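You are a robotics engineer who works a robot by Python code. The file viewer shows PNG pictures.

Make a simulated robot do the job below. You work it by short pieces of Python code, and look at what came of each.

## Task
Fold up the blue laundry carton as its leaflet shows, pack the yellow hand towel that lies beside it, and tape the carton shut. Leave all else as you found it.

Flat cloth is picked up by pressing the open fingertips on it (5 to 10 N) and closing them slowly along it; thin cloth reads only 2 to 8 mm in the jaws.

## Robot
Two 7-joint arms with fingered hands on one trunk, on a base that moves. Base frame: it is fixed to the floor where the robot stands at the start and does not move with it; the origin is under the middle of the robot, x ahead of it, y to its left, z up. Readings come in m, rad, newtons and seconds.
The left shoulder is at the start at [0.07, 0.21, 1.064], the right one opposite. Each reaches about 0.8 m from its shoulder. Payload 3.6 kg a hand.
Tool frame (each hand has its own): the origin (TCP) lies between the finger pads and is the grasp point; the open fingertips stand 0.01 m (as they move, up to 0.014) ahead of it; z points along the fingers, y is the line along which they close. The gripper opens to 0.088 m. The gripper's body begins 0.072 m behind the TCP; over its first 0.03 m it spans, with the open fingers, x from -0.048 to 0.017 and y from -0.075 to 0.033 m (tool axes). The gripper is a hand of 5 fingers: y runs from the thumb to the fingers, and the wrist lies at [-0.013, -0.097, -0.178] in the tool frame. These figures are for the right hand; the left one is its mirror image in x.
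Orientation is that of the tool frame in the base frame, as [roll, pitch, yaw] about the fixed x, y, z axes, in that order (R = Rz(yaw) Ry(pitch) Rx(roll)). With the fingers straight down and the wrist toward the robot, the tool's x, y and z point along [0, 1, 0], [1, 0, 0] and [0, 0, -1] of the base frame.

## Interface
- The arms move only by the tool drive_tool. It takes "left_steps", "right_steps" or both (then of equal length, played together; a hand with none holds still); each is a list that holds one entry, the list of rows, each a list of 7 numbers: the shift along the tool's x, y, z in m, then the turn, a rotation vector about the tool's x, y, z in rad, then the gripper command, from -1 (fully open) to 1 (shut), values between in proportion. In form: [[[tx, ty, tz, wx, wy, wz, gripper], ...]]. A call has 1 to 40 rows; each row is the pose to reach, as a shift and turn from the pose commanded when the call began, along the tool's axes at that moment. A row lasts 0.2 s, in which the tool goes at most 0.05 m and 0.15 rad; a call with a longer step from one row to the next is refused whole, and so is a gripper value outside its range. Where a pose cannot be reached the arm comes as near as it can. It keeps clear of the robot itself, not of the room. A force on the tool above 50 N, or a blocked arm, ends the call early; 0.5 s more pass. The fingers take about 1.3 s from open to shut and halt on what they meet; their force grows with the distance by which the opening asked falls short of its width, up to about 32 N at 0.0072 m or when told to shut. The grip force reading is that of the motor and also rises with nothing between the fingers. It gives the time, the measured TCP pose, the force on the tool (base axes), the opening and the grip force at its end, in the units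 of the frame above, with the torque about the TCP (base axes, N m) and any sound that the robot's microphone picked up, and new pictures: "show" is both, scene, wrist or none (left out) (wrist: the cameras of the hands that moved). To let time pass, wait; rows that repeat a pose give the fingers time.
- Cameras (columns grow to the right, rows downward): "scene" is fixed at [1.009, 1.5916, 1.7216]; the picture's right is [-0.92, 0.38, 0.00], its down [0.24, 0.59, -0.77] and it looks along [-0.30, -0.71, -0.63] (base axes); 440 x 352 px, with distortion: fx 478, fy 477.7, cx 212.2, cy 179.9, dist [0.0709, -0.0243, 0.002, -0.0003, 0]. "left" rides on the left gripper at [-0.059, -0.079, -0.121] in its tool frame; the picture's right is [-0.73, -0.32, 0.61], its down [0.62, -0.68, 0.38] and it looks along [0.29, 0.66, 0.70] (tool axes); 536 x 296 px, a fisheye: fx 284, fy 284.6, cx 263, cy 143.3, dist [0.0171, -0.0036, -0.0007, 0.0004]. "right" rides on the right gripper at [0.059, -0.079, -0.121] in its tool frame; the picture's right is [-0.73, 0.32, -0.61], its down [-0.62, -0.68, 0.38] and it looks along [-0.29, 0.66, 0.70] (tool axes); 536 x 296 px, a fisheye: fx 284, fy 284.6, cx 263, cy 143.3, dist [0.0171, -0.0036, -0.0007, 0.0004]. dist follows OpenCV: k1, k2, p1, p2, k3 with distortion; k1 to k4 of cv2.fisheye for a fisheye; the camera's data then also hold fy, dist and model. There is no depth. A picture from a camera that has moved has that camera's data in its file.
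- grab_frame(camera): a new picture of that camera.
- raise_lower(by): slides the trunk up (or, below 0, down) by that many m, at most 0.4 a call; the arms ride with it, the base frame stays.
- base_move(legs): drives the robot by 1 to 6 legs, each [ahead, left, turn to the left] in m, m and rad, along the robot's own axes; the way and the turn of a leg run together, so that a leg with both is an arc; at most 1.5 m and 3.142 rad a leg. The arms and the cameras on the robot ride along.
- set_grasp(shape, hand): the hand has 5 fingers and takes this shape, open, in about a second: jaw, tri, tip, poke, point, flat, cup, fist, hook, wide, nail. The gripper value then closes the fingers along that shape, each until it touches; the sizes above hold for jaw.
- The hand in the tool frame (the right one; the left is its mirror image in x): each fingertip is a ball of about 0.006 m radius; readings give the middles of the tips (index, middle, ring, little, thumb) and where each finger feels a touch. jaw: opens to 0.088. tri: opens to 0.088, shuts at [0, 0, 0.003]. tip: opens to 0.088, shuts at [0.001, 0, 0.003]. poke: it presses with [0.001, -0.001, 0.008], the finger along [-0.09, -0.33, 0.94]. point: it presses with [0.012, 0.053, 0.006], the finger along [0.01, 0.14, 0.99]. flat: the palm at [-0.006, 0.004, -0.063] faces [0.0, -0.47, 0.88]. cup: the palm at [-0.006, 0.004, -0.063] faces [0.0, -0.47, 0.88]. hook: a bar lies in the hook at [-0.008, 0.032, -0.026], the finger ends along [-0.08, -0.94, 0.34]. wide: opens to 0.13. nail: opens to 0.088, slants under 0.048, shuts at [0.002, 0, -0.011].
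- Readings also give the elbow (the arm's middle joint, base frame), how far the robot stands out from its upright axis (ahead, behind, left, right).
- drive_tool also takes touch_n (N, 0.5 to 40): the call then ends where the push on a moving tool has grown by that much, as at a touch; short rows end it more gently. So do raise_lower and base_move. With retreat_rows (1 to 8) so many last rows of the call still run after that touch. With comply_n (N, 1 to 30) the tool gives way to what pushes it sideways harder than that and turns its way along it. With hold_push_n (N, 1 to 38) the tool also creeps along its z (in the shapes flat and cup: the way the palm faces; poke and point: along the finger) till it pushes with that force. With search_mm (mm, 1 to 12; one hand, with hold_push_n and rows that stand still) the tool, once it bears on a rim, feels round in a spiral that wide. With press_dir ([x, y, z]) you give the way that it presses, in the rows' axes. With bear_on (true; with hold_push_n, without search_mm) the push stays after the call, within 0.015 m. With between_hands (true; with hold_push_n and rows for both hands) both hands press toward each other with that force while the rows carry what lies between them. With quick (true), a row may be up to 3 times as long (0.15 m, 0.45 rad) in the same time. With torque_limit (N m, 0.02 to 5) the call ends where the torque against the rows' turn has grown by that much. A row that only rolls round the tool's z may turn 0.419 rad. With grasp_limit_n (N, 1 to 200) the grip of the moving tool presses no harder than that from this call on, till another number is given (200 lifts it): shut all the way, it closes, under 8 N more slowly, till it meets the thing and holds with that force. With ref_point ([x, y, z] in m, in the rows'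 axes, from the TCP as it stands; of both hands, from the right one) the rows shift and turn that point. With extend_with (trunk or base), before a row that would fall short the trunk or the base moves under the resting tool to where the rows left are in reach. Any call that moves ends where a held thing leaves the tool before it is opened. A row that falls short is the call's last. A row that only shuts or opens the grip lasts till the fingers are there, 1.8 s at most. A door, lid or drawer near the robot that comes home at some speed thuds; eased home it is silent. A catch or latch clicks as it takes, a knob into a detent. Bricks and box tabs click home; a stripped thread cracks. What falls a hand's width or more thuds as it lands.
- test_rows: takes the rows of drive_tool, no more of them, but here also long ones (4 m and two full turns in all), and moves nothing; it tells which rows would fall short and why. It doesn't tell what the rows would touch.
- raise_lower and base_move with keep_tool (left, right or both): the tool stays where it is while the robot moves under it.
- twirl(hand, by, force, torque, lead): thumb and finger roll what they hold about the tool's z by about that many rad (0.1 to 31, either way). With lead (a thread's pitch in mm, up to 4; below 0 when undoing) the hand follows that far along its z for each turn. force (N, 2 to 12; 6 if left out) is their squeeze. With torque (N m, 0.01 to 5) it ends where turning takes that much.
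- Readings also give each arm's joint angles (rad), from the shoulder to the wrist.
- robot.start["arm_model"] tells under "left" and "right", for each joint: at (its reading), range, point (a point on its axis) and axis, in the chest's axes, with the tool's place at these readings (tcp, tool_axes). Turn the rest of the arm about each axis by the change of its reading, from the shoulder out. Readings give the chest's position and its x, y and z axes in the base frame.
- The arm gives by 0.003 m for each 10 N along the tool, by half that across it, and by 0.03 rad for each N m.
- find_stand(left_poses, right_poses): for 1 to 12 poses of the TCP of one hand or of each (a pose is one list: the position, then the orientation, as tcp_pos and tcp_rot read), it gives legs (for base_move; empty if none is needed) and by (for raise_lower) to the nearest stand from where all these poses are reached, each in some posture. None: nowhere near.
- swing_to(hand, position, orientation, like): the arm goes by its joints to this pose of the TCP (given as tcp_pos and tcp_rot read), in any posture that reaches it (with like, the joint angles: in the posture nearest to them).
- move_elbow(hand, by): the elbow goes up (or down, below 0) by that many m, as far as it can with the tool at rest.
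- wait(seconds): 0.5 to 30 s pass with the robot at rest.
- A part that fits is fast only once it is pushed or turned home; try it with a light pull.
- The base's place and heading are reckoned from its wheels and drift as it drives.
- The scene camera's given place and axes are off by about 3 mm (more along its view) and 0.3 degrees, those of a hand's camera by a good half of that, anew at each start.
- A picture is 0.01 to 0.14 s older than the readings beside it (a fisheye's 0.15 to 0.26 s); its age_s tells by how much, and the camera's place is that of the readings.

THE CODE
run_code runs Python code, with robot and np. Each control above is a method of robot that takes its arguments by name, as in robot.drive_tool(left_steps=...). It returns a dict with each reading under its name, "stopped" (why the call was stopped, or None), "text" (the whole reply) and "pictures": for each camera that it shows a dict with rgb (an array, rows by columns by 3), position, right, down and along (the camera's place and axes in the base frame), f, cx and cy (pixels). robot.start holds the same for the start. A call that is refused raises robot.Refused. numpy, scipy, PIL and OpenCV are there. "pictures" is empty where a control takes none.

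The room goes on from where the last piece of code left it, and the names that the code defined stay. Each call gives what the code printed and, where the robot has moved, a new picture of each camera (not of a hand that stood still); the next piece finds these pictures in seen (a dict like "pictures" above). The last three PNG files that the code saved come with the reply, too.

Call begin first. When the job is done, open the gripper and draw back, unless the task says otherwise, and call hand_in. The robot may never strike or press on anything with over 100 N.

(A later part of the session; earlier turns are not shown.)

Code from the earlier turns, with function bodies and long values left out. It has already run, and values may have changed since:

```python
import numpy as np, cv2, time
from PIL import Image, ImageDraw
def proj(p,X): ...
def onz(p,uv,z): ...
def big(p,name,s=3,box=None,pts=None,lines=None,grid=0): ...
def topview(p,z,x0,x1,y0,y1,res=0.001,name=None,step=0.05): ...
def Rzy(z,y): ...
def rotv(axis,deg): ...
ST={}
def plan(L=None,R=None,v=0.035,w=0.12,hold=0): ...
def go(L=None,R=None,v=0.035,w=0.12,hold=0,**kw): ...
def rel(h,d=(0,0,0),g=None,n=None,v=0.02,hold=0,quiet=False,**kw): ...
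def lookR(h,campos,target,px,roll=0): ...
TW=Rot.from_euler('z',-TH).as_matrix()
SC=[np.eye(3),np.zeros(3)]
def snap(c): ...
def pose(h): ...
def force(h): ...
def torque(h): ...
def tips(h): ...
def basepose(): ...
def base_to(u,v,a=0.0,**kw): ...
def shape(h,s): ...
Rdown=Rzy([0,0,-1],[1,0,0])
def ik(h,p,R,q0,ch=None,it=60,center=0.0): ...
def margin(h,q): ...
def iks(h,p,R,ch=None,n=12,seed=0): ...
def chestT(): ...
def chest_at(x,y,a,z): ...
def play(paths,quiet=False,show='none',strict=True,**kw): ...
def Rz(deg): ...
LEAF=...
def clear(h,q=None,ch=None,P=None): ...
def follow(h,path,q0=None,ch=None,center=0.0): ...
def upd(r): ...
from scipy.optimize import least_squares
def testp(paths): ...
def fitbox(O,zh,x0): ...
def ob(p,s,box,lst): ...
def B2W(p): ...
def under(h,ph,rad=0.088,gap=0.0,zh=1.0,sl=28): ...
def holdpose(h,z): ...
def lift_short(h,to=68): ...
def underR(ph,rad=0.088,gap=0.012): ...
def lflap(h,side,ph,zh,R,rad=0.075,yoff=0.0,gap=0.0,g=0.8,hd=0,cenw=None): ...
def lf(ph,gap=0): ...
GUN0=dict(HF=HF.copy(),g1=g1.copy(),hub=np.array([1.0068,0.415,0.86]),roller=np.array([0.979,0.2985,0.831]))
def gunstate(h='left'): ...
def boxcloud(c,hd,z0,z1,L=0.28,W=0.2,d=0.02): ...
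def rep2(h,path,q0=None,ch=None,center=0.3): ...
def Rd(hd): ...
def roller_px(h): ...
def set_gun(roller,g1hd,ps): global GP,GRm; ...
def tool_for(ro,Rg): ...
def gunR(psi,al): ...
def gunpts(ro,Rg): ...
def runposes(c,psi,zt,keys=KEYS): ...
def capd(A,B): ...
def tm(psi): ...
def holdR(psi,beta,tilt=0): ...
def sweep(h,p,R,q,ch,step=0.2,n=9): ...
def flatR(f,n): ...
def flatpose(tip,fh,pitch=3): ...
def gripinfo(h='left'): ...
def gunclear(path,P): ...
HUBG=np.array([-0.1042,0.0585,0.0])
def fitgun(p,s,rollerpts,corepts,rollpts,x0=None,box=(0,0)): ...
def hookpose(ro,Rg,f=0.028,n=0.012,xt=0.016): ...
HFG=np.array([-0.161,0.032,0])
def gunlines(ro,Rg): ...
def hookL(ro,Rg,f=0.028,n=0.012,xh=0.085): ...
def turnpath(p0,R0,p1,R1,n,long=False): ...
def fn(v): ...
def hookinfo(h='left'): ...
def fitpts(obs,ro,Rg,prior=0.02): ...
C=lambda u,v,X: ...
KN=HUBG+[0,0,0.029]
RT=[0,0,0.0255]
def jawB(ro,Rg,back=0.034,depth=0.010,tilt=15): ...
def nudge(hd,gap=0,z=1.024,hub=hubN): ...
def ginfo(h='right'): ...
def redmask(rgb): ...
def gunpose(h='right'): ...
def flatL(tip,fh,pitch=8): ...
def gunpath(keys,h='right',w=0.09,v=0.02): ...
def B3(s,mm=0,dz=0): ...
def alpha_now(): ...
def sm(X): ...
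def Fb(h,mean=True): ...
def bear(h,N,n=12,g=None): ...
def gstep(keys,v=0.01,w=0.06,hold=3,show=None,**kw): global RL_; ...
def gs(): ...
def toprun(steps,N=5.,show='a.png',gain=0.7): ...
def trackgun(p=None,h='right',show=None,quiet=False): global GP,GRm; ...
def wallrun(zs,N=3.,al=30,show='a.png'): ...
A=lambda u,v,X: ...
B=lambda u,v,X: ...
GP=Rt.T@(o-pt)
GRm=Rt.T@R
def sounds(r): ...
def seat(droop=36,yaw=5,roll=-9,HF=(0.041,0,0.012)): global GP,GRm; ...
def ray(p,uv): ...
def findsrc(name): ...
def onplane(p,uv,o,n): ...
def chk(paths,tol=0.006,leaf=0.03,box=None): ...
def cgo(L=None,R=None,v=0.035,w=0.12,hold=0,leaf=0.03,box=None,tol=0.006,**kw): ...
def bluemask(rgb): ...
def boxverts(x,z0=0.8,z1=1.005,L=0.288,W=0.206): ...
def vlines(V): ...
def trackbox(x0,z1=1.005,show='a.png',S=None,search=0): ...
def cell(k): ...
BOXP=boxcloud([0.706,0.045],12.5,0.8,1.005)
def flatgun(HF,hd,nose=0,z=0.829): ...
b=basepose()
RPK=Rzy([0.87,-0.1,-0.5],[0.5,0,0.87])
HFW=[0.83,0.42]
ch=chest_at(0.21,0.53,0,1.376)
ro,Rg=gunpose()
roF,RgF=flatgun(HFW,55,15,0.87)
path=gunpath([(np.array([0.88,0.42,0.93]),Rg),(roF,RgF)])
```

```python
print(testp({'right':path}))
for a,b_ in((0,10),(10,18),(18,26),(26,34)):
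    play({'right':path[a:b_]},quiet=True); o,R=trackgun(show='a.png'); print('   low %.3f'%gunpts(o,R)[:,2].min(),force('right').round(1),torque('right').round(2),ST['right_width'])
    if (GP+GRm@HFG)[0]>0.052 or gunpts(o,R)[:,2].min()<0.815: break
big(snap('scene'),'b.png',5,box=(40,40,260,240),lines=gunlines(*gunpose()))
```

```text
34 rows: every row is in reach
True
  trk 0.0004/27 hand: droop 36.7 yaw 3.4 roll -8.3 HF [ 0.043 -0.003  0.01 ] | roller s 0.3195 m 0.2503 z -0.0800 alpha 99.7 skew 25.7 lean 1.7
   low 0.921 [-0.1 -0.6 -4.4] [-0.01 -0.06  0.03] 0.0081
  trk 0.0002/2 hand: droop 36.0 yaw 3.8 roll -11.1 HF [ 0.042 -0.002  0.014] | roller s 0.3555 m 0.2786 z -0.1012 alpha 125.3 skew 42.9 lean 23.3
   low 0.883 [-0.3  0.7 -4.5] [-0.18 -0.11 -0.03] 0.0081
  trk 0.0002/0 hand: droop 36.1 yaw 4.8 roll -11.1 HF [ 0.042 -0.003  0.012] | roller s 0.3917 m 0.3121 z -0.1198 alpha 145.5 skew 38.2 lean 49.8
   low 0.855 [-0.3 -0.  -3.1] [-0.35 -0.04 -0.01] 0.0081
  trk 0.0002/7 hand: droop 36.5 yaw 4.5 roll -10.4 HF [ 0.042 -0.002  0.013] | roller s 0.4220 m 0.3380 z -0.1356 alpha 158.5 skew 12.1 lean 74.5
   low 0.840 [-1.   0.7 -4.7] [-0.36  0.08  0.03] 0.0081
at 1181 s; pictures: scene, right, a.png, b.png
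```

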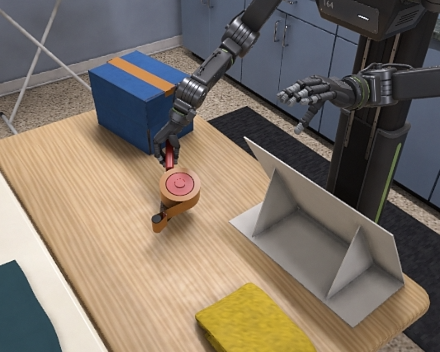

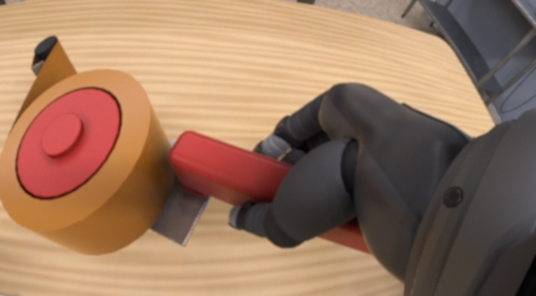

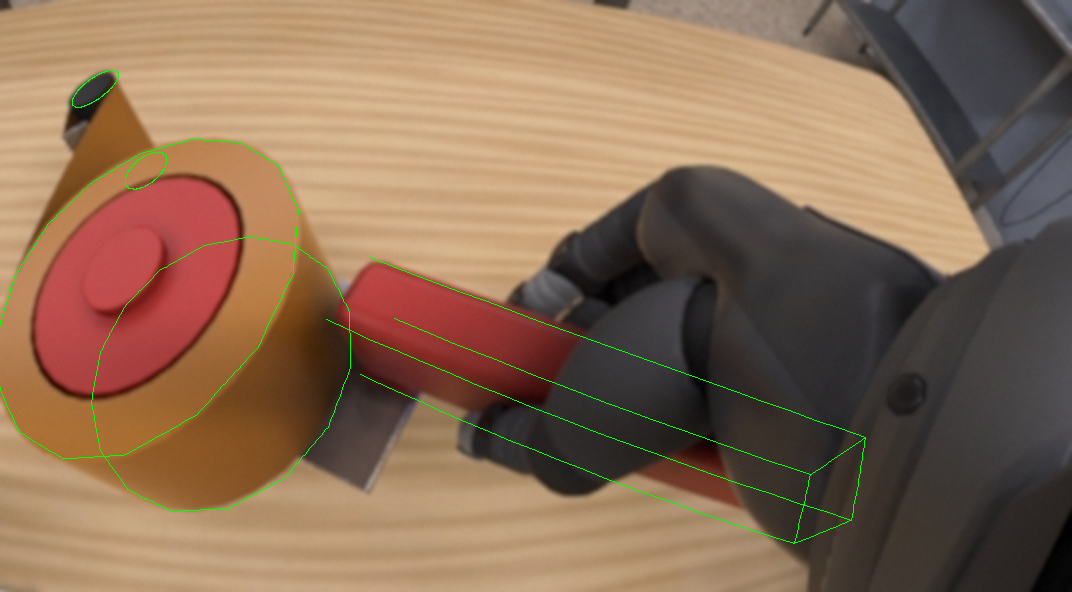

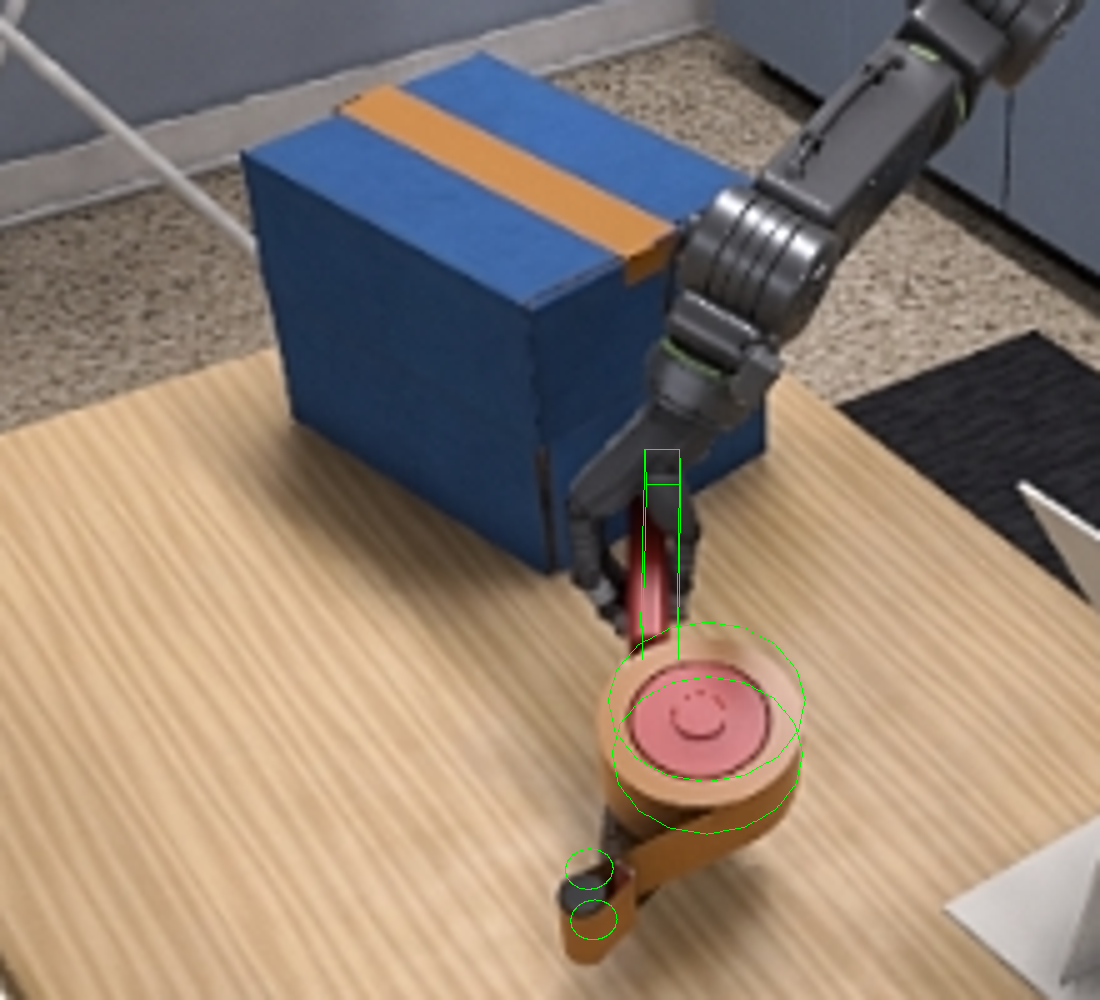

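```python
roF,RgF=flatgun(HFW,55,6,0.86)
play(chk({'right':gunpath([(roF,RgF)],v=0.01,w=0.05)}),quiet=True); trackgun(quiet=True); print(tips('right')[:,2])
r=rel('right',(0,0,-0.04),v=0.003,touch_n=1.5); o,R=trackgun(show='a.png'); print('low %.3f'%gunpts(o,R)[:,2].min(),tips('right')[:,2],R[2].round(3),torque('right').round(2))
```

```text
right err 0.000 0.000 marg 0.52 leaf 0.145 box 0.089 qend [ 0.44  0.36 -0.71  1.14  0.31 -0.67  1.36]
[0.8629 0.8583 0.8559 0.8482 0.8661]
t=1186.1
  R p=[0.8086 0.3834 0.8252] y=[ 0.84 -0.52 -0.18] z=[ 0.14  0.53 -0.84] F=[-0.7 -0.4 -4.6] w=0.0106 gf=31.7 q=[ 0.4  0.3 -0.6  0.9  0.3 -0.5  1.2]
  right_touch: [[0.007, 0.0161, -0.0082], [-0.0077, 0.0152, -0.017], -, -, [0.0028, -0.0162, -0.0262]]
  trk 0.0002/7 hand: droop 31.3 yaw 3.8 roll -26.6 HF [ 0.048 -0.     0.006] | roller s 0.4154 m 0.3468 z -0.1525 alpha 179.2 skew 12.2 lean 74.0
low 0.794 [0.8244 0.8207 0.8139 0.8081 0.8278] [-0.01  -0.276  0.961] [-0.37  0.14  0.  ]
at 1186 s; pictures: scene, right, a.png
```

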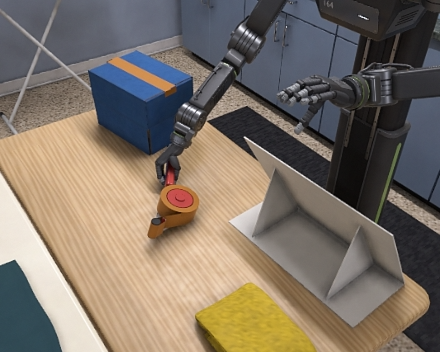

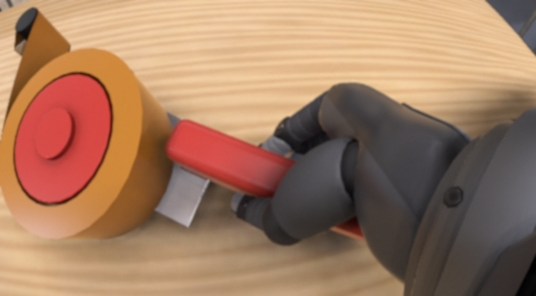

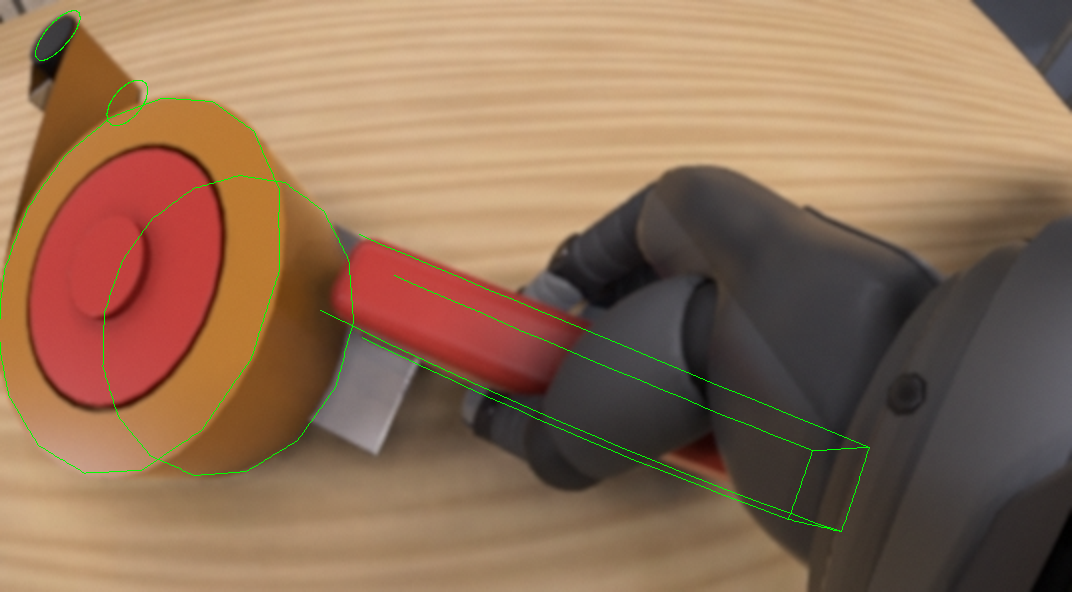

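```python
ro,Rg=gunpose(); p,R=pose('right')
ax=Rg[:,0]; piv=ro+Rg@[-0.1,0.09,-0.028]
Q=rotv(ax,6); print((Q@Rg)[2].round(2))
Q2=rotv(R[:,1],1); sgn=1 if (Q2@R)[2,2]<R[2,2] else -1
p2=piv+Q@(p-piv); R2=rotv((Q@R)[:,1],sgn*10)@Q@R
print(p2,(p2+np.array(ST['right_fingertips'])@R2.T)[:,2])
p2[2]=max(p2[2],p2[2]+0.809-(p2+np.array(ST['right_fingertips'])@R2.T)[:,2].min())
go(R=[(p2,R2,1)],v=0.003,w=0.025,hold=3); o,Rr=trackgun(); print(Rr[2].round(2),o,TW@np.array(ST['right_mean force']),tips('right')[:,2])
```

```text
[-0.01 -0.17  0.98]
[0.8103 0.3821 0.8201] [0.8174 0.817  0.8125 0.8058 0.8232]
t=1188.5
  R p=[0.8105 0.3843 0.8247] y=[ 0.82 -0.5  -0.29] z=[-0.03  0.47 -0.88] F=[ 0.3 -0.2 -0.7] w=0.0107 gf=32.4 q=[ 0.6  0.2 -0.7  0.8  0.4 -0.7  1.1]
  left_mean force: [-0.12, -0.24, 0.24]
  right_mean force: [0.48, -0.17, -1.14]
  right_touch: [[0.0056, 0.0151, -0.0107], -, -, -, [0.0011, -0.0051, -0.0028]]
  trk 0.0002/0 hand: droop 27.3 yaw 4.0 roll -25.5 HF [ 0.049 -0.002 -0.002] | roller s 0.4193 m 0.3474 z -0.1713 alpha 171.7 skew 10.5 lean 79.3
[-0.1  -0.16  0.98] [0.9527 0.5365 0.8337] [ 0.43   -0.2728 -1.14  ] [0.8237 0.8231 0.8162 0.8099 0.8277]
at 1189 s; pictures: scene, right
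```

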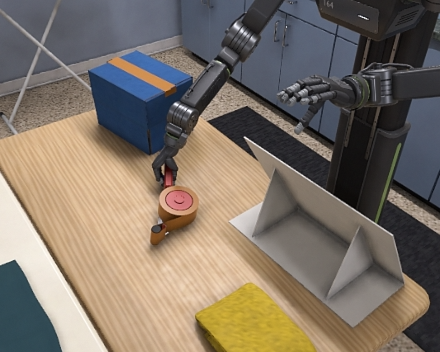

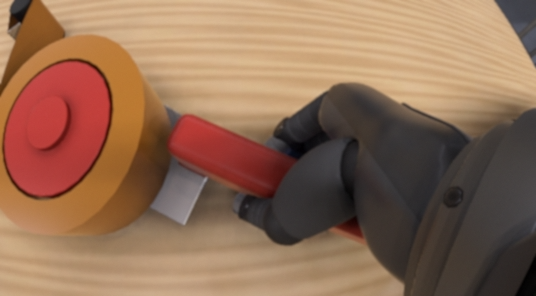

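```python
p,R=pose('right')
play({'right':[(p,R,g) for g in [0.85,0.75,0.7,0.65,0.6,0.55,0.5,0.4,0.3,0.15,0,-0.15,-0.3,-0.3]]})
o,Rr=trackgun(show='a.png'); print(Rr[2].round(2),o,tips('right')[:,2])
GW=(o.copy(),Rr.copy())
rel('right',(0,0,0.10),v=0.012)
big(snap('scene'),'b.png',5,box=(40,40,260,260),lines=gunlines(*GW))
```

```text
t=1192.5
  R p=[0.8107 0.3846 0.8249] y=[ 0.82 -0.5  -0.29] z=[-0.04  0.46 -0.89] F=[-2.7  1.1  4.1] w=0.0558 gf=0.0 q=[ 0.6  0.2 -0.7  0.8  0.4 -0.7  1.1]
  left_mean force: [0.04, 0.08, 0.0]
  right_mean force: [-0.18, -0.1, -0.38]
  right_touch: [-, -, [-0.0263, 0.0355, 0.0062], -, -]
  trk 0.0002/0 hand: droop 19.6 yaw 7.3 roll -17.4 HF [ 0.04 -0.    0.01] | roller s 0.4046 m 0.3513 z -0.1747 alpha 180.0 skew 0.3 lean 89.6
[-0.   -0.01  1.  ] [0.9597 0.5229 0.8303] [0.8131 0.8087 0.8071 0.8114 0.8342]
t=1194.8
  R p=[0.809  0.3829 0.9237] y=[ 0.82 -0.5  -0.29] z=[-0.04  0.46 -0.89] F=[ 0.4 -0.1  0.1] w=0.0560 gf=0.1 q=[ 0.5  0.4 -0.7  1.3  0.4 -1.1  1.2]
at 1195 s; pictures: scene, right, a.png, b.png
```

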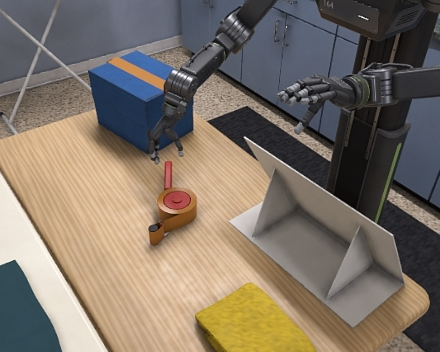

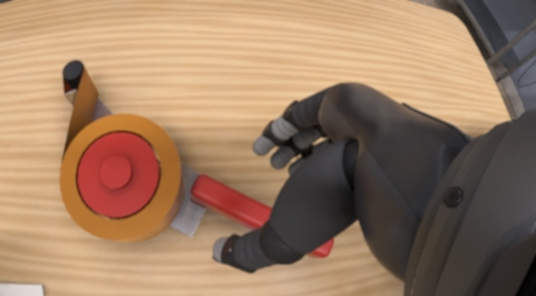

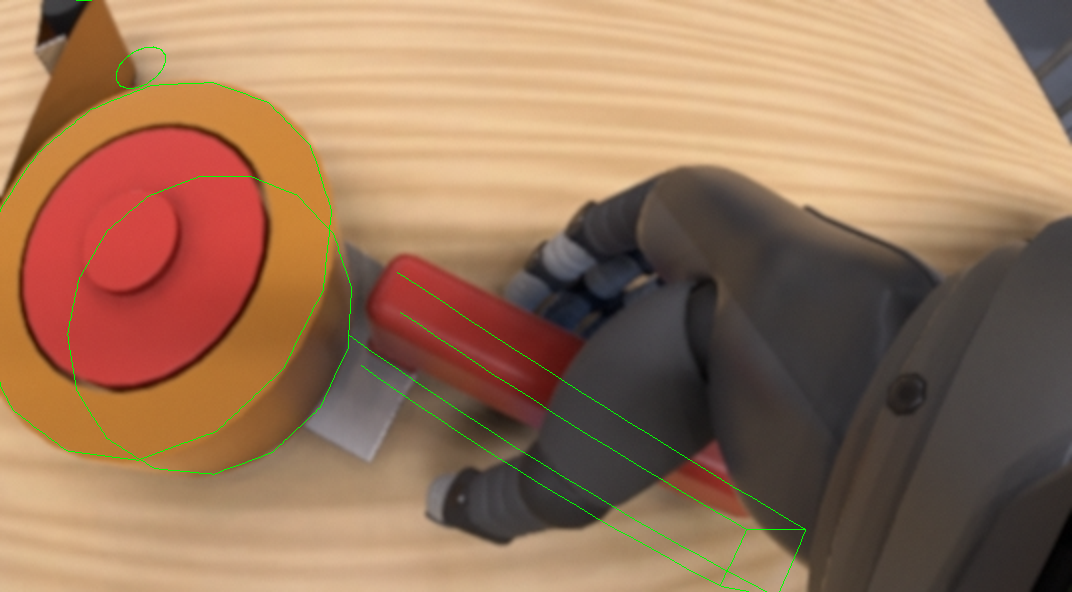

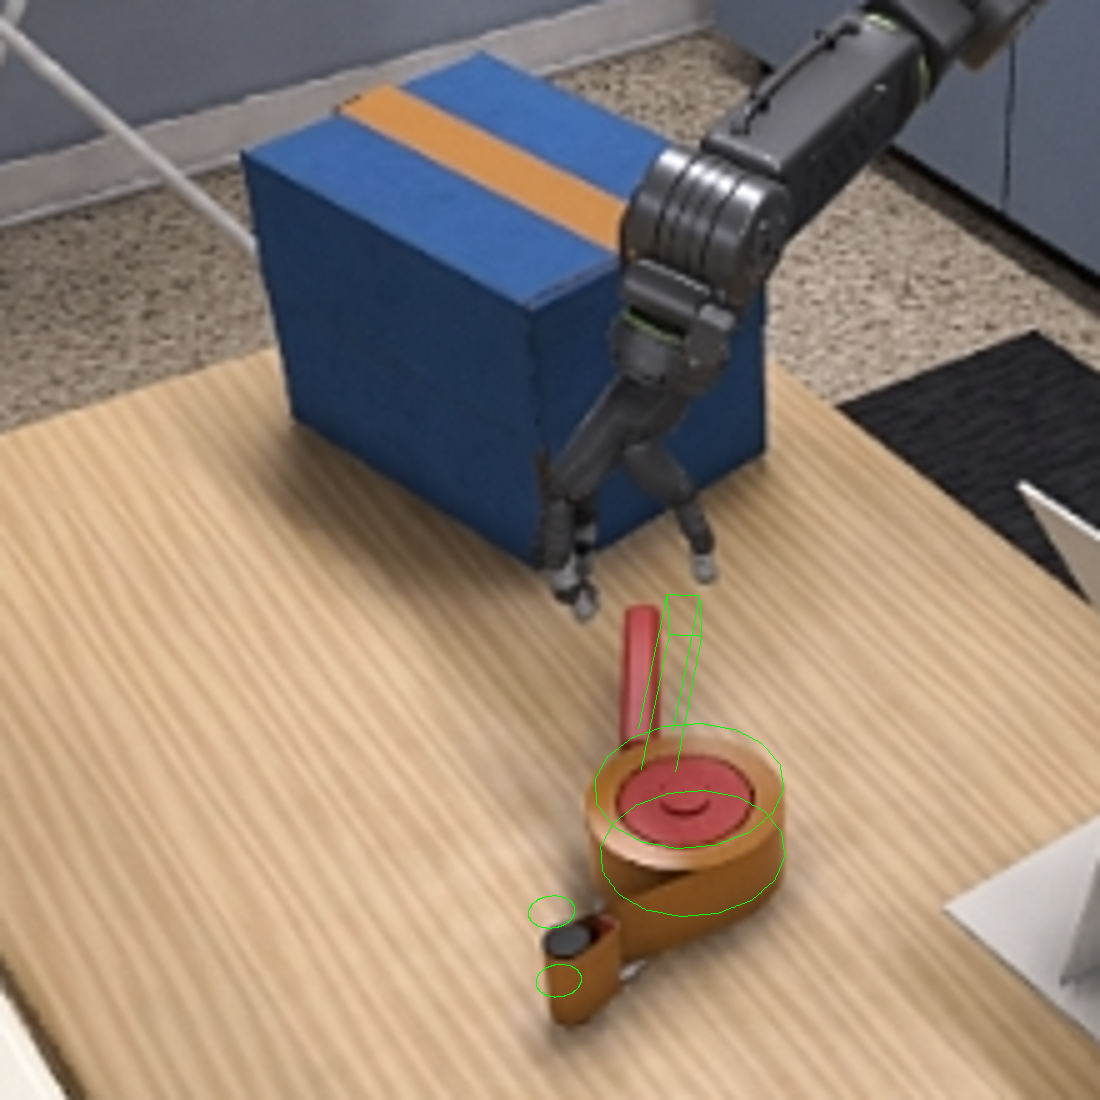

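```python
print(findsrc('fitpts')[-1][1]); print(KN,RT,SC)
pr=snap('right'); ps=snap('scene')
def knob(p,guess,z=0.8555,r=25):
    M=cv2.morphologyEx(redmask(p['rgb']),cv2.MORPH_OPEN,np.ones((2,2),np.uint8)); n,lab,st,cen=cv2.connectedComponentsWithStats(M); uv=proj(p,guess)
    i=min([i for i in range(1,n) if st[i,4]>100],key=lambda i:np.linalg.norm(cen[i]-uv))
    C=max(cv2.findContours((lab==i).astype(np.uint8),cv2.RETR_EXTERNAL,cv2.CHAIN_APPROX_NONE)[0],key=len)[:,0].astype(float)
    X=onz(p,C,z)[:,:2]; f=least_squares(lambda x:np.linalg.norm(X-x[:2],axis=1)-x[2],[*X.mean(0),0.035],loss='soft_l1',f_scale=0.002); return f.x
hub=GW[0]+GW[1]@(HUBG+[0,0,0.0255]); print(hub,knob(pr,hub),knob(ps,hub))
tgt=np.array([0.92,0.91,0.82])
for cam in([0.66,0.80,1.28],[0.70,0.85,1.25]):
  for roll in(0,30,60,-30):
    p,R=lookR('left',np.array(cam),tgt,(400,130),roll); print(cam,roll,p.round(2),end=' '); rep2('left',plan(L=[(p,R,-1)])['left'])
```

```text
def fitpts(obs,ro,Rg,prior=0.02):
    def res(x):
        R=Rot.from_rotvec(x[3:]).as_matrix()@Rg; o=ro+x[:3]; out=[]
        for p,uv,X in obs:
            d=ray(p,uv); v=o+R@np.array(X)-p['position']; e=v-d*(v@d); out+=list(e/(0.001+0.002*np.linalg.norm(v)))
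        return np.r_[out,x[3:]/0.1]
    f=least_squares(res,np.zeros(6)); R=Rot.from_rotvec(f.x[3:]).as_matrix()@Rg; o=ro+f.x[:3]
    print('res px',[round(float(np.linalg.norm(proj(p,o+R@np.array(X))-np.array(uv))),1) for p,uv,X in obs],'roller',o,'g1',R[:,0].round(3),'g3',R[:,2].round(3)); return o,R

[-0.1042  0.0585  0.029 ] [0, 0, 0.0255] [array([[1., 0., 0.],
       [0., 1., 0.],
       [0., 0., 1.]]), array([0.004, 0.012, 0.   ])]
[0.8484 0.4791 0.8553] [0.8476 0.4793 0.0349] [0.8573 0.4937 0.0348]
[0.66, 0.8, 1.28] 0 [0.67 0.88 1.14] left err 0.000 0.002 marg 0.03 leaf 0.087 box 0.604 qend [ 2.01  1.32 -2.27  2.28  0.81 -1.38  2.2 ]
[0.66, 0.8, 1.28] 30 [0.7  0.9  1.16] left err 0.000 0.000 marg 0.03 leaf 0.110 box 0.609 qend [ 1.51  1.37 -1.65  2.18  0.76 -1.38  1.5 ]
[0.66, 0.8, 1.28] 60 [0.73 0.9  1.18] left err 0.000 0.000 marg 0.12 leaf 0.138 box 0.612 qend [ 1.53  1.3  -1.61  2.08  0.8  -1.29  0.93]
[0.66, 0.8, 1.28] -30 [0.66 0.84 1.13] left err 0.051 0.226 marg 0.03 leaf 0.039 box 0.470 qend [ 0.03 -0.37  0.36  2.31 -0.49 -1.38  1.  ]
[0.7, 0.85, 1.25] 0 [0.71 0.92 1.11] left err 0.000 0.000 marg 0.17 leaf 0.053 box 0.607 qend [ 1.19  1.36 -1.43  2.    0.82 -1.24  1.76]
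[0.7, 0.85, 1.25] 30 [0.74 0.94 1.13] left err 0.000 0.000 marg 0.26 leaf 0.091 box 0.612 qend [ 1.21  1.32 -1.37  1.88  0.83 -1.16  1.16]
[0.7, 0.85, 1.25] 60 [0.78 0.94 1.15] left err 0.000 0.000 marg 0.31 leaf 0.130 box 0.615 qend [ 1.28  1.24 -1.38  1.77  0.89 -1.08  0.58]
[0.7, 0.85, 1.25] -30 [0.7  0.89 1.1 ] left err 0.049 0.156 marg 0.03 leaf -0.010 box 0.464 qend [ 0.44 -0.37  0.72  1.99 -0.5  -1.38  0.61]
at 1195 s; pictures: none, as the robot has not moved
```

```python
SC[1]=np.array([-0.006,-0.002,0])
p,R=lookR('left',np.array([0.72,0.85,1.28]),tgt,(400,130),60)
cgo(L=[(p,R,-1)],leaf=0.1)
T1=snap('left'); big(T1,'a.png',2,grid=20); topview(T1,0.83,0.7,1.2,0.6,1.15,0.0006,'b.png')
ps=snap('scene'); big(ps,'c.png',6,box=(170,260,340,352),grid=10)
```

```text
left err 0.000 0.000 marg 0.28 leaf 0.157 box 0.617 qend [ 1.49  1.18 -1.54  1.68  1.03 -1.14  0.53]
t=1198.1
  L p=[0.7909 0.9372 1.171 ] y=[ 1.    0.   -0.08] z=[-0.07  0.25 -0.97] F=[-0.8  0.5 -0.3] w=0.0826 gf=0.1 q=[ 1.7  1.2 -1.9  1.7  1.1 -1.   0.6]
at 1198 s; pictures: scene, left, a.png, b.png, c.png
```

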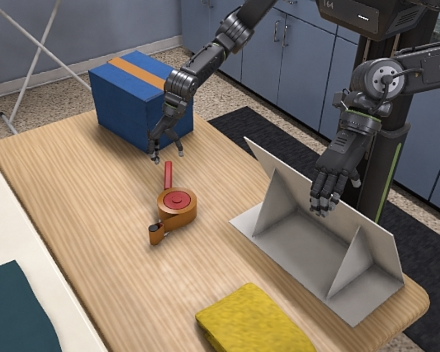

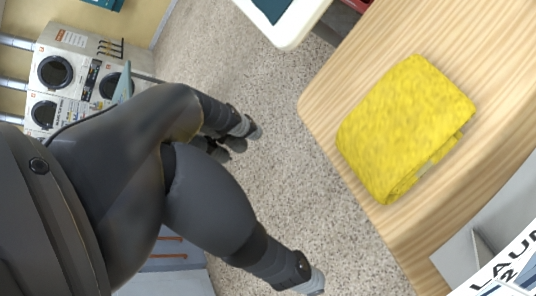

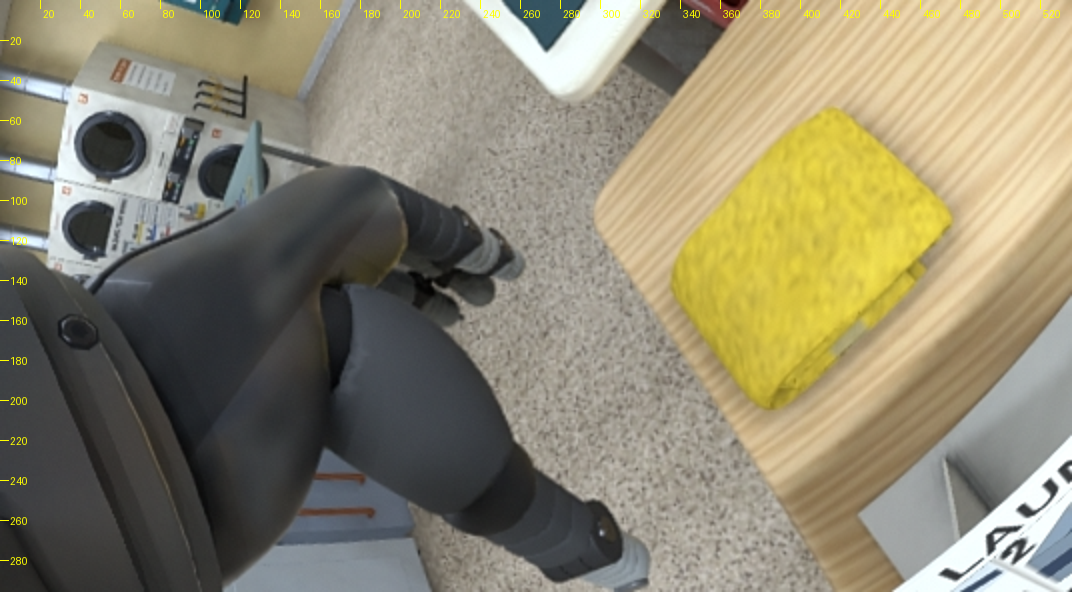

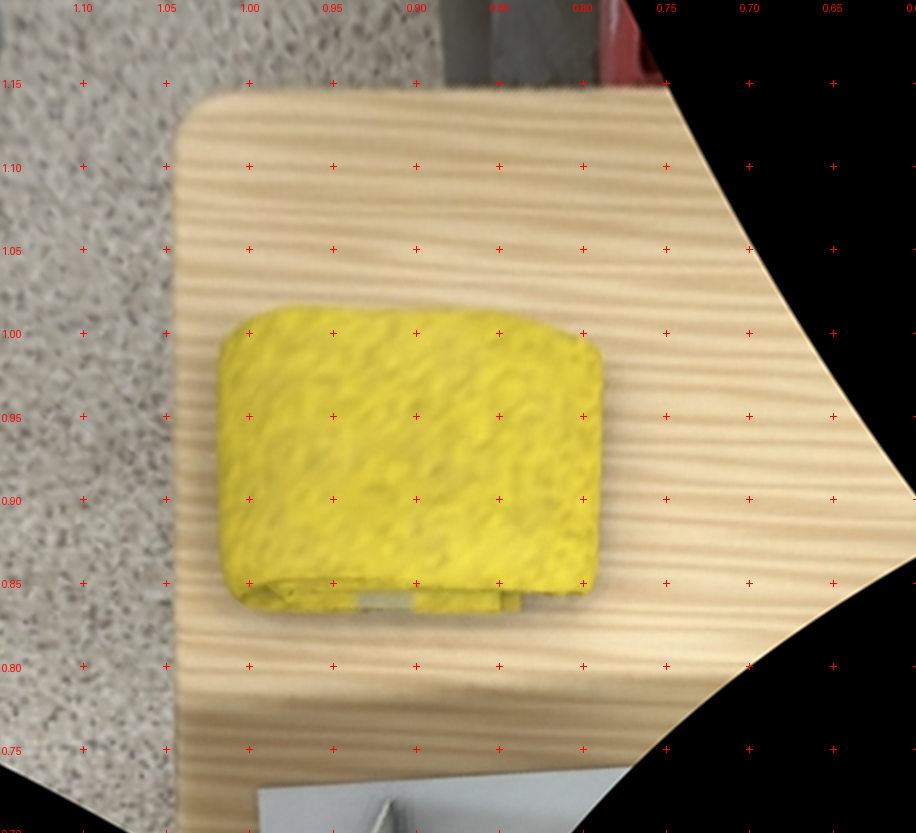

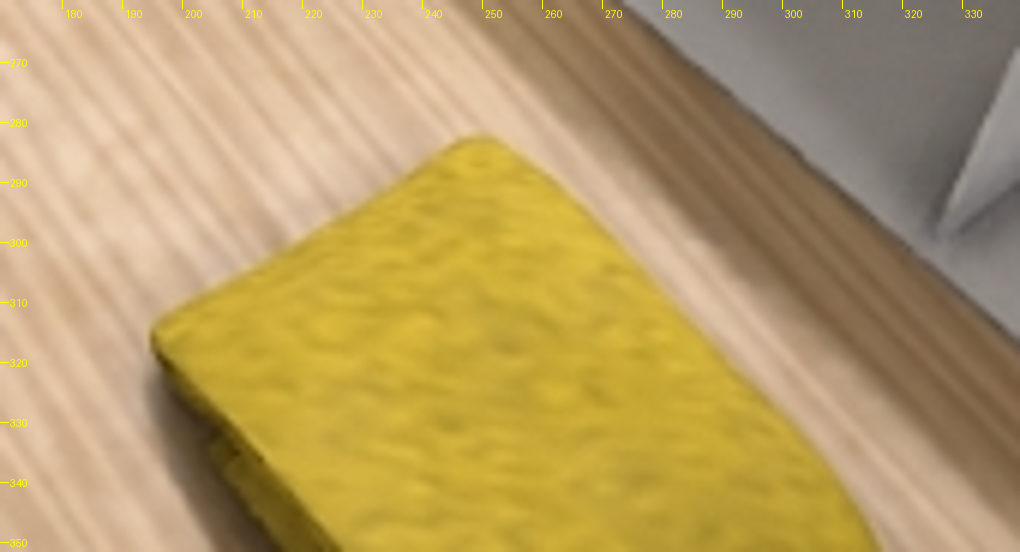

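```python
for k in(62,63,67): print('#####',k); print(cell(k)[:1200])
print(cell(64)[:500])
b=basepose()
cgo(L=[(np.array([b[0]+0.58,b[1]+0.27,1.27]),RPK,-1)],leaf=0.1,quiet=True)
cgo(R=[(np.array([0.76,0.36,1.08]),Rd(-10),-0.5),(np.array([0.78,0.28,1.16]),Rzy([0.6,0.3,-0.74],[0.8,0,0.6]),-0.5)],box=0.03)
```

```text
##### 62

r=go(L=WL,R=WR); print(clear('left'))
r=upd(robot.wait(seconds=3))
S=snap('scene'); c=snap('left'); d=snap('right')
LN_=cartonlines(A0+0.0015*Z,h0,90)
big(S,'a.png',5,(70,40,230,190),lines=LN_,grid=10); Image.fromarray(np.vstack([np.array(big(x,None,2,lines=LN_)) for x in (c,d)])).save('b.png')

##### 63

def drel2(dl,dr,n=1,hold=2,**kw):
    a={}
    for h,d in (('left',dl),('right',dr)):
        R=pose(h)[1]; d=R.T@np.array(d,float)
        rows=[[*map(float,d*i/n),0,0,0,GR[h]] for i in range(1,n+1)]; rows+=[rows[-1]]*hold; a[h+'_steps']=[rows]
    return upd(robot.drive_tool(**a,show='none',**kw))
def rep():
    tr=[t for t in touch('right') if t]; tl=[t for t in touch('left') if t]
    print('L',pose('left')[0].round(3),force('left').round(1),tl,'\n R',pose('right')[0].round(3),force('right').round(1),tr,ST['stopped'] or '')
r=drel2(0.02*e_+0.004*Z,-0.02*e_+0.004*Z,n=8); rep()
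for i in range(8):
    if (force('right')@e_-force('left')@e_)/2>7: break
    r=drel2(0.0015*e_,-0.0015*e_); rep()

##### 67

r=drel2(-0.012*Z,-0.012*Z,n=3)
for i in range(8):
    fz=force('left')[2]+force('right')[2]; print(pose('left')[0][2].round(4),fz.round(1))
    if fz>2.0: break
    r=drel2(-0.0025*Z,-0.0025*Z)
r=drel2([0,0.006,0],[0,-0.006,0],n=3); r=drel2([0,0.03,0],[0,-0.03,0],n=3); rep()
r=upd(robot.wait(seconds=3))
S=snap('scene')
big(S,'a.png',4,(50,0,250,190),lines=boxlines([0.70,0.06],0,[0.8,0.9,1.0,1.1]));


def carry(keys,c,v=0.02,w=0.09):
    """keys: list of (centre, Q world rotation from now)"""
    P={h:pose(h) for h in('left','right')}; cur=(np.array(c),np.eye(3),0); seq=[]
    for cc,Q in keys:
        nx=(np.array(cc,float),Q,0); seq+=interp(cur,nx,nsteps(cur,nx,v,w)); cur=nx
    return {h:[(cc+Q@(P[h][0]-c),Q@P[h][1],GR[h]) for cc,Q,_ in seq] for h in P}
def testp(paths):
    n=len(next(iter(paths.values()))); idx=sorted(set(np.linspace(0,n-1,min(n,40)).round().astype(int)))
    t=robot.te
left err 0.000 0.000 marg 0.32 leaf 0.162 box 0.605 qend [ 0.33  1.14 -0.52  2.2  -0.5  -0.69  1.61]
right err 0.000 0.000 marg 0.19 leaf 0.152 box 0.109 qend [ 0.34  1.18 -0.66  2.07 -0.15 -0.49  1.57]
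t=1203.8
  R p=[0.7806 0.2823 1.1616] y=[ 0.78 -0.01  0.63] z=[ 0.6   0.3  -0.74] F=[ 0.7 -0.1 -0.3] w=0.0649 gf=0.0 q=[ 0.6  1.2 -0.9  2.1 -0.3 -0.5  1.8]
at 1204 s; pictures: scene, right, left
```

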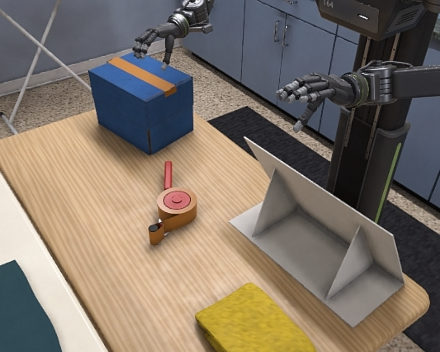

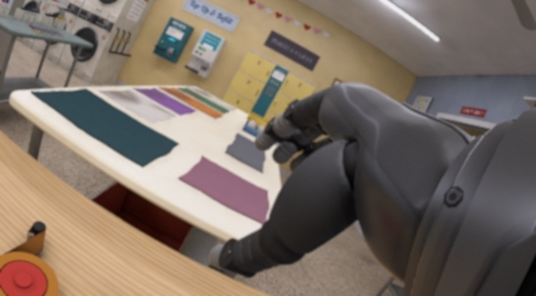

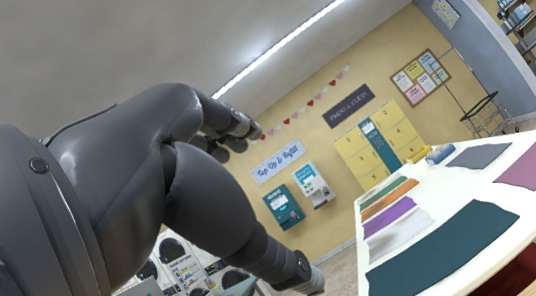

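```python
seat(36,5,-9,(0.043,0,0.012))
PK=[(-0.175,-0.055,98),(-0.157,-0.055,98),(-0.157,0,98),(-0.145,0.012,95),(-0.09,0.012,95),(-0.09,0.012,120),(-0.09,0.014,150)]
for psi in(90,102.5,115):
  for cx,cy in[(0.52,-0.15),(0.55,0.0),(0.55,0.15),(0.6,0.05)]:
    ch=chest_at(0,0,0,1.38); P=runposes((cx,cy),psi,1.005,PK)
    oo=[follow('right',P,q0,ch,0.5) for q0 in iks('right',*P[0],ch=ch,n=4)[:2]]
    if not oo: print(psi,cx,cy,'none'); continue
    o=max(oo,key=lambda o:min(margin('right',x[0])-20*x[1] for x in o))
    print(psi,cx,cy,'err %.3f'%max(x[1] for x in o),[round(margin('right',x[0]),2) for x in o],o[0][0].round(1),o[-1][0].round(1))
```

```text
90 0.52 -0.15 err 0.000 [0.74, 0.69, 0.63, 0.55, 0.44, 0.81, 0.25] [ 0.5  1.5 -0.9  1.8 -0.7  0.4  0.9] [ 0.3  1.  -0.6  1.   0.   1.2  0.6]
90 0.55 0.0 err 0.000 [0.55, 0.53, 0.47, 0.43, 0.41, 0.59, 0.62] [ 1.   1.2 -1.3  2.   0.9 -0.3 -0.7] [ 0.7  1.1 -1.2  1.4  0.6  0.8  0.1]
90 0.55 0.15 err 0.000 [0.5, 0.51, 0.45, 0.46, 0.44, 0.5, 0.86] [ 1.   0.8 -1.3  2.   0.4 -0.7 -0.3] [ 0.3  0.7 -0.7  1.6  0.   0.3  0.3]
90 0.6 0.05 err 0.000 [0.71, 0.7, 0.64, 0.62, 0.61, 0.73, 0.71] [ 1.1  1.  -1.3  1.8  0.9 -0.4 -0.7] [ 0.8  0.9 -1.3  1.3  0.7  0.7  0.1]
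102.5 0.52 -0.15 err 0.021 [0.71, 0.75, 0.69, 0.73, 0.67, 0.52, 0.03] [ 1.   1.3 -1.2  1.4 -0.6  0.7  0.7] [ 0.8  0.9 -1.   0.6  0.   1.4  0.7]
102.5 0.55 0.0 err 0.000 [0.88, 0.84, 0.78, 0.71, 0.62, 0.84, 0.31] [ 1.1  1.1 -1.3  1.6 -1.2  0.4  1.3] [ 0.7  0.7 -0.8  0.8 -0.2  1.1  0.7]
102.5 0.55 0.15 err 0.000 [0.79, 0.78, 0.72, 0.68, 0.63, 0.82, 0.4] [ 1.1  0.8 -1.3  1.7  1.1 -0.4 -0.9] [ 0.4  0.2 -0.   1.2  1.9 -1.  -2. ]
102.5 0.6 0.05 err 0.000 [0.99, 0.99, 0.9, 0.85, 0.73, 0.84, 0.27] [ 1.2  0.8 -1.4  1.4 -1.2  0.4  1.4] [ 0.9  0.5 -0.8  0.5 -0.3  1.1  0.7]
115 0.52 -0.15 err 0.059 [0.36, 0.43, 0.4, 0.48, 0.62, 0.14, 0.03] [ 1.2  1.  -1.3  1.  -0.6  1.1  0.5] [ 1.   0.8 -1.2  0.5  0.   1.4  0.8]
115 0.55 0.0 err 0.022 [0.69, 0.71, 0.66, 0.7, 0.79, 0.51, 0.12] [ 1.2  0.8 -1.4  1.2 -0.8  0.7  0.8] [ 1.   0.5 -1.   0.4 -0.2  1.3  0.8]
115 0.55 0.15 err 0.005 [0.91, 0.91, 0.84, 0.84, 0.79, 0.77, 0.1] [ 1.2  0.6 -1.4  1.3 -1.2  0.5  1.3] [ 1.   0.2 -1.   0.2 -0.3  1.3  0.7]
115 0.6 0.05 err 0.052 [0.61, 0.66, 0.63, 0.68, 0.78, 0.46, 0.03] [ 1.2  0.6 -1.2  0.9 -0.9  0.8  0.8] [ 1.1  0.3 -1.   0.1 -0.3  1.4  0.7]
at 1204 s; pictures: none, as the robot has not moved
```

```python
def sqpose(h,c,ax,hw,z=0.93,k=0.6,tilt=40,fw=15,gap=0.0,g=0.9):
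    """ax: heading of the squeeze axis (right hand -> left hand)"""
    s=1 if h=='left' else -1; u=tm(ax)[0]*s; hd=(-90+fw if h=='left' else 90-fw)+k*(ax-90)
    R=Rz(hd)@rotv([0,1,0],-(90-tilt))@Rdown
    T=np.array([[0.005*-s,0.008,0.003],[-0.009*-s,0.008,0.003],[-0.023*-s,0.008,0],[0,-0.009,0.003]])@R.T
    cen=T[[0,1,3]].mean(0); p=np.array([c[0],c[1],z])+hw*u-cen; p=p+u*(hw+0.006+gap-((p+T-np.array([c[0],c[1],0]))@u).min())
    return p,R,g
print(Rdown, sqpose('left',(0.7,0.05),90,0.144))
for hw,L_,W_ in((0.144,0.288,0.206),(0.103,0.206,0.288)):
 for tilt,cz in((40,1.28),(55,1.30),(25,1.25)):
  ch=chest_at(0.19,0.05,0,cz); P=[sqpose('right',(0.70,0.05),a,hw,tilt=tilt) for a in(90,102,115,128,140,115,90,65,52,40)]
  Q=iks('right',*P[0][:2],ch=ch,n=5); o=follow('right',P,Q[0],ch,0.5)
  print(hw,tilt,[(round(margin('right',x[0]),2),round(x[1],3)) for x in o[4::5]],[clear('right',x[0],ch,boxcloud((0.70,0.05),a-90,0.8,1.005,round(L_,2)-0.01 if hw>0.12 else 0.2,0.2 if hw>0.12 else 0.28)) for x,a in zip(o[4::5],(140,40))],Q[0].round(1))
```

```text
[[-0.  1.  0.]
 [ 1.  0.  0.]
 [ 0.  0. -1.]] (array([0.6977, 0.2085, 0.9301]), array([[ 0.9659,  0.1664,  0.1983],
       [ 0.2588, -0.6209, -0.7399],
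       [ 0.    ,  0.766 , -0.6428]]), 0.9)
0.144 40 [(0.03, np.float64(0.058)), (0.47, np.float64(0.0))] [np.float64(-0.029), np.float64(0.001)] [ 0.6  0.8 -1.1  1.2 -0.3  1.   1.1]
0.144 55 [(0.03, np.float64(0.052)), (0.39, np.float64(0.0))] [np.float64(-0.03), np.float64(-0.009)] [ 1.   0.9 -1.6  1.3 -0.1  0.8  1.1]
0.144 25 [(0.03, np.float64(0.061)), (0.56, np.float64(0.0))] [np.float64(-0.027), np.float64(0.01)] [ 0.6  0.8 -1.   1.1 -0.1  1.2  1. ]
0.103 40 [(0.03, np.float64(0.048)), (0.54, np.float64(0.0))] [np.float64(-0.022), np.float64(-0.0)] [ 0.9  0.8 -1.6  1.3  0.1  0.9  0.8]
0.103 55 [(0.03, np.float64(0.033)), (0.46, np.float64(0.0))] [np.float64(-0.02), np.float64(-0.01)] [ 1.   0.9 -1.7  1.4 -0.   0.6  1. ]
0.103 25 [(0.03, np.float64(0.045)), (0.62, np.float64(0.0))] [np.float64(-0.017), np.float64(0.009)] [ 0.6  0.7 -1.   1.2 -0.1  1.1  1. ]
at 1204 s; pictures: none, as the robot has not moved
```

```python
def cuboid_d(P,c,ax,hl,hw,z1=1.005):
    t,m=tm(ax); d=np.atleast_2d(P)-np.array([c[0],c[1],0]); q=np.c_[np.abs(d@t)-hl,np.abs(d@m)-hw,d[:,2]-z1]
    return np.linalg.norm(np.maximum(q,0),axis=1)+np.minimum(q.max(1),0)
def bodypts(h):
    s=1 if h=='right' else -1
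    P=[[0.017,0.03,-0.07],[0.017,-0.05,-0.07],[-0.048,0.03,-0.07],[-0.048,-0.05,-0.07],[0.017,0.038,-0.04],[-0.045,0.038,-0.04],[0.015,-0.035,-0.035],[0.017,-0.075,-0.10],[0.075,-0.079,-0.121],[0.07,-0.10,-0.145],[0.03,-0.097,-0.178],[0.017,0.02,-0.10]]
    return np.array(P)*[s,1,1]
for fw,k,tilt,z in[(30,0.5,40,0.95),(30,0.5,55,0.96),(35,0.4,50,0.96),(25,0.4,50,0.96),(25,0.3,45,0.95),(20,0.3,40,0.95)]:
  for hw,ow in((0.144,0.103),(0.103,0.144)):
    ch=chest_at(0.21,0.05,0,1.28); A_=(90,105,120,135,110,90,70,55,45); P=[sqpose('right',(0.70,0.05),a,hw,z,k,tilt,fw) for a in A_]
    q=ik('right',*P[0][:2],np.array([0.7,0.8,-1.2,1.3,-0.1,0.8,1.0]),ch,60,0.5)[0]; o=follow('right',P,q,ch,0.5)
    print(fw,k,tilt,hw,[(round(margin('right',o[i][0]),2),round(float(o[i][1]),3),round(float(cuboid_d(P[i][0]+bodypts('right')@P[i][1].T,(0.70,0.05),A_[i],hw,ow).min()),3)) for i in(3,0,8)])
```

```text
30 0.5 40 0.144 [(0.03, 0.001, 0.005), (0.82, 0.0, 0.012), (0.34, 0.0, 0.018)]
30 0.5 40 0.103 [(0.27, 0.0, 0.005), (0.84, 0.0, 0.012), (0.39, 0.0, 0.018)]
30 0.5 55 0.144 [(0.32, 0.0, 0.011), (0.73, 0.0, 0.011), (0.16, 0.0, 0.012)]
30 0.5 55 0.103 [(0.49, 0.0, 0.011), (0.69, 0.0, 0.011), (0.23, 0.0, 0.012)]
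35 0.4 50 0.144 [(0.53, 0.0, 0.011), (0.71, 0.0, 0.011), (0.2, 0.0, 0.014)]
35 0.4 50 0.103 [(0.69, 0.0, 0.011), (0.66, 0.0, 0.011), (0.26, 0.0, 0.014)]
25 0.4 50 0.144 [(0.24, 0.0, 0.011), (0.84, 0.0, 0.012), (0.27, 0.0, 0.014)]
25 0.4 50 0.103 [(0.42, 0.0, 0.011), (0.79, 0.0, 0.012), (0.33, 0.0, 0.014)]
25 0.3 45 0.144 [(0.28, 0.0, 0.001), (0.8, 0.0, 0.009), (0.38, 0.0, 0.011)]
25 0.3 45 0.103 [(0.46, 0.0, 0.001), (0.86, 0.0, 0.009), (0.43, 0.0, 0.011)]
20 0.3 40 0.144 [(0.03, 0.003, 0.005), (0.61, 0.0, 0.015), (0.48, 0.0, 0.013)]
20 0.3 40 0.103 [(0.24, 0.0, 0.005), (0.71, 0.0, 0.015), (0.53, 0.0, 0.013)]
at 1204 s; pictures: none, as the robot has not moved
```

```python
base_to(0.21,0.05,0)
r=upd(robot.raise_lower(by=float(1.28-chestT()[0][2]))); print(chestT()[0])
S=snap('scene'); im=S['rgb']
for uv in[(105,100),(130,125),(170,125),(185,120),(150,145),(130,75),(60,40),(230,50),(120,30),(200,100)]: print(uv,im[uv[1],uv[0]],end='; ')
M=bluemask(im); Image.fromarray(np.hstack([im[30:180,60:230],np.dstack([M[30:180,60:230]*255]*3)])).resize((1360,600),Image.NEAREST).save('b.png')
BX=trackbox([0.70,0.04,102])
```

```text
t=1207.2
  L p=[0.7933 0.3361 1.2719] y=[0.5  0.   0.87] z=[ 0.86 -0.09 -0.5 ] F=[ 0.6 -0.6  0.7] w=0.0826 gf=0.0 q=[ 1.3  1.3 -1.6  2.2 -0.6 -0.9  2. ]
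  R p=[ 0.7869 -0.1823  1.1612] y=[ 0.78 -0.01  0.63] z=[ 0.6   0.31 -0.74] F=[0.7 0.  0. ] w=0.0649 gf=0.0 q=[ 0.6  1.2 -0.9  2.1 -0.3 -0.5  1.8]
base [0.2137 0.0666 0.013 ]
[0.2488 0.0661 1.2803]
(105, 100) [31 49 75]; (130, 125) [34 52 80]; (170, 125) [35 55 85]; (185, 120) [35 56 87]; (150, 145) [35 35 42]; (130, 75) [ 73 100 151]; (60, 40) [ 91  93 102]; (230, 50) [65 66 72]; (120, 30) [109 113 128]; (200, 100) [159 142 129]; box [ 0.6984  0.0206 96.5086] med res 0.92 n 202
at 1209 s; pictures: scene, right, left, b.png, a.png
```

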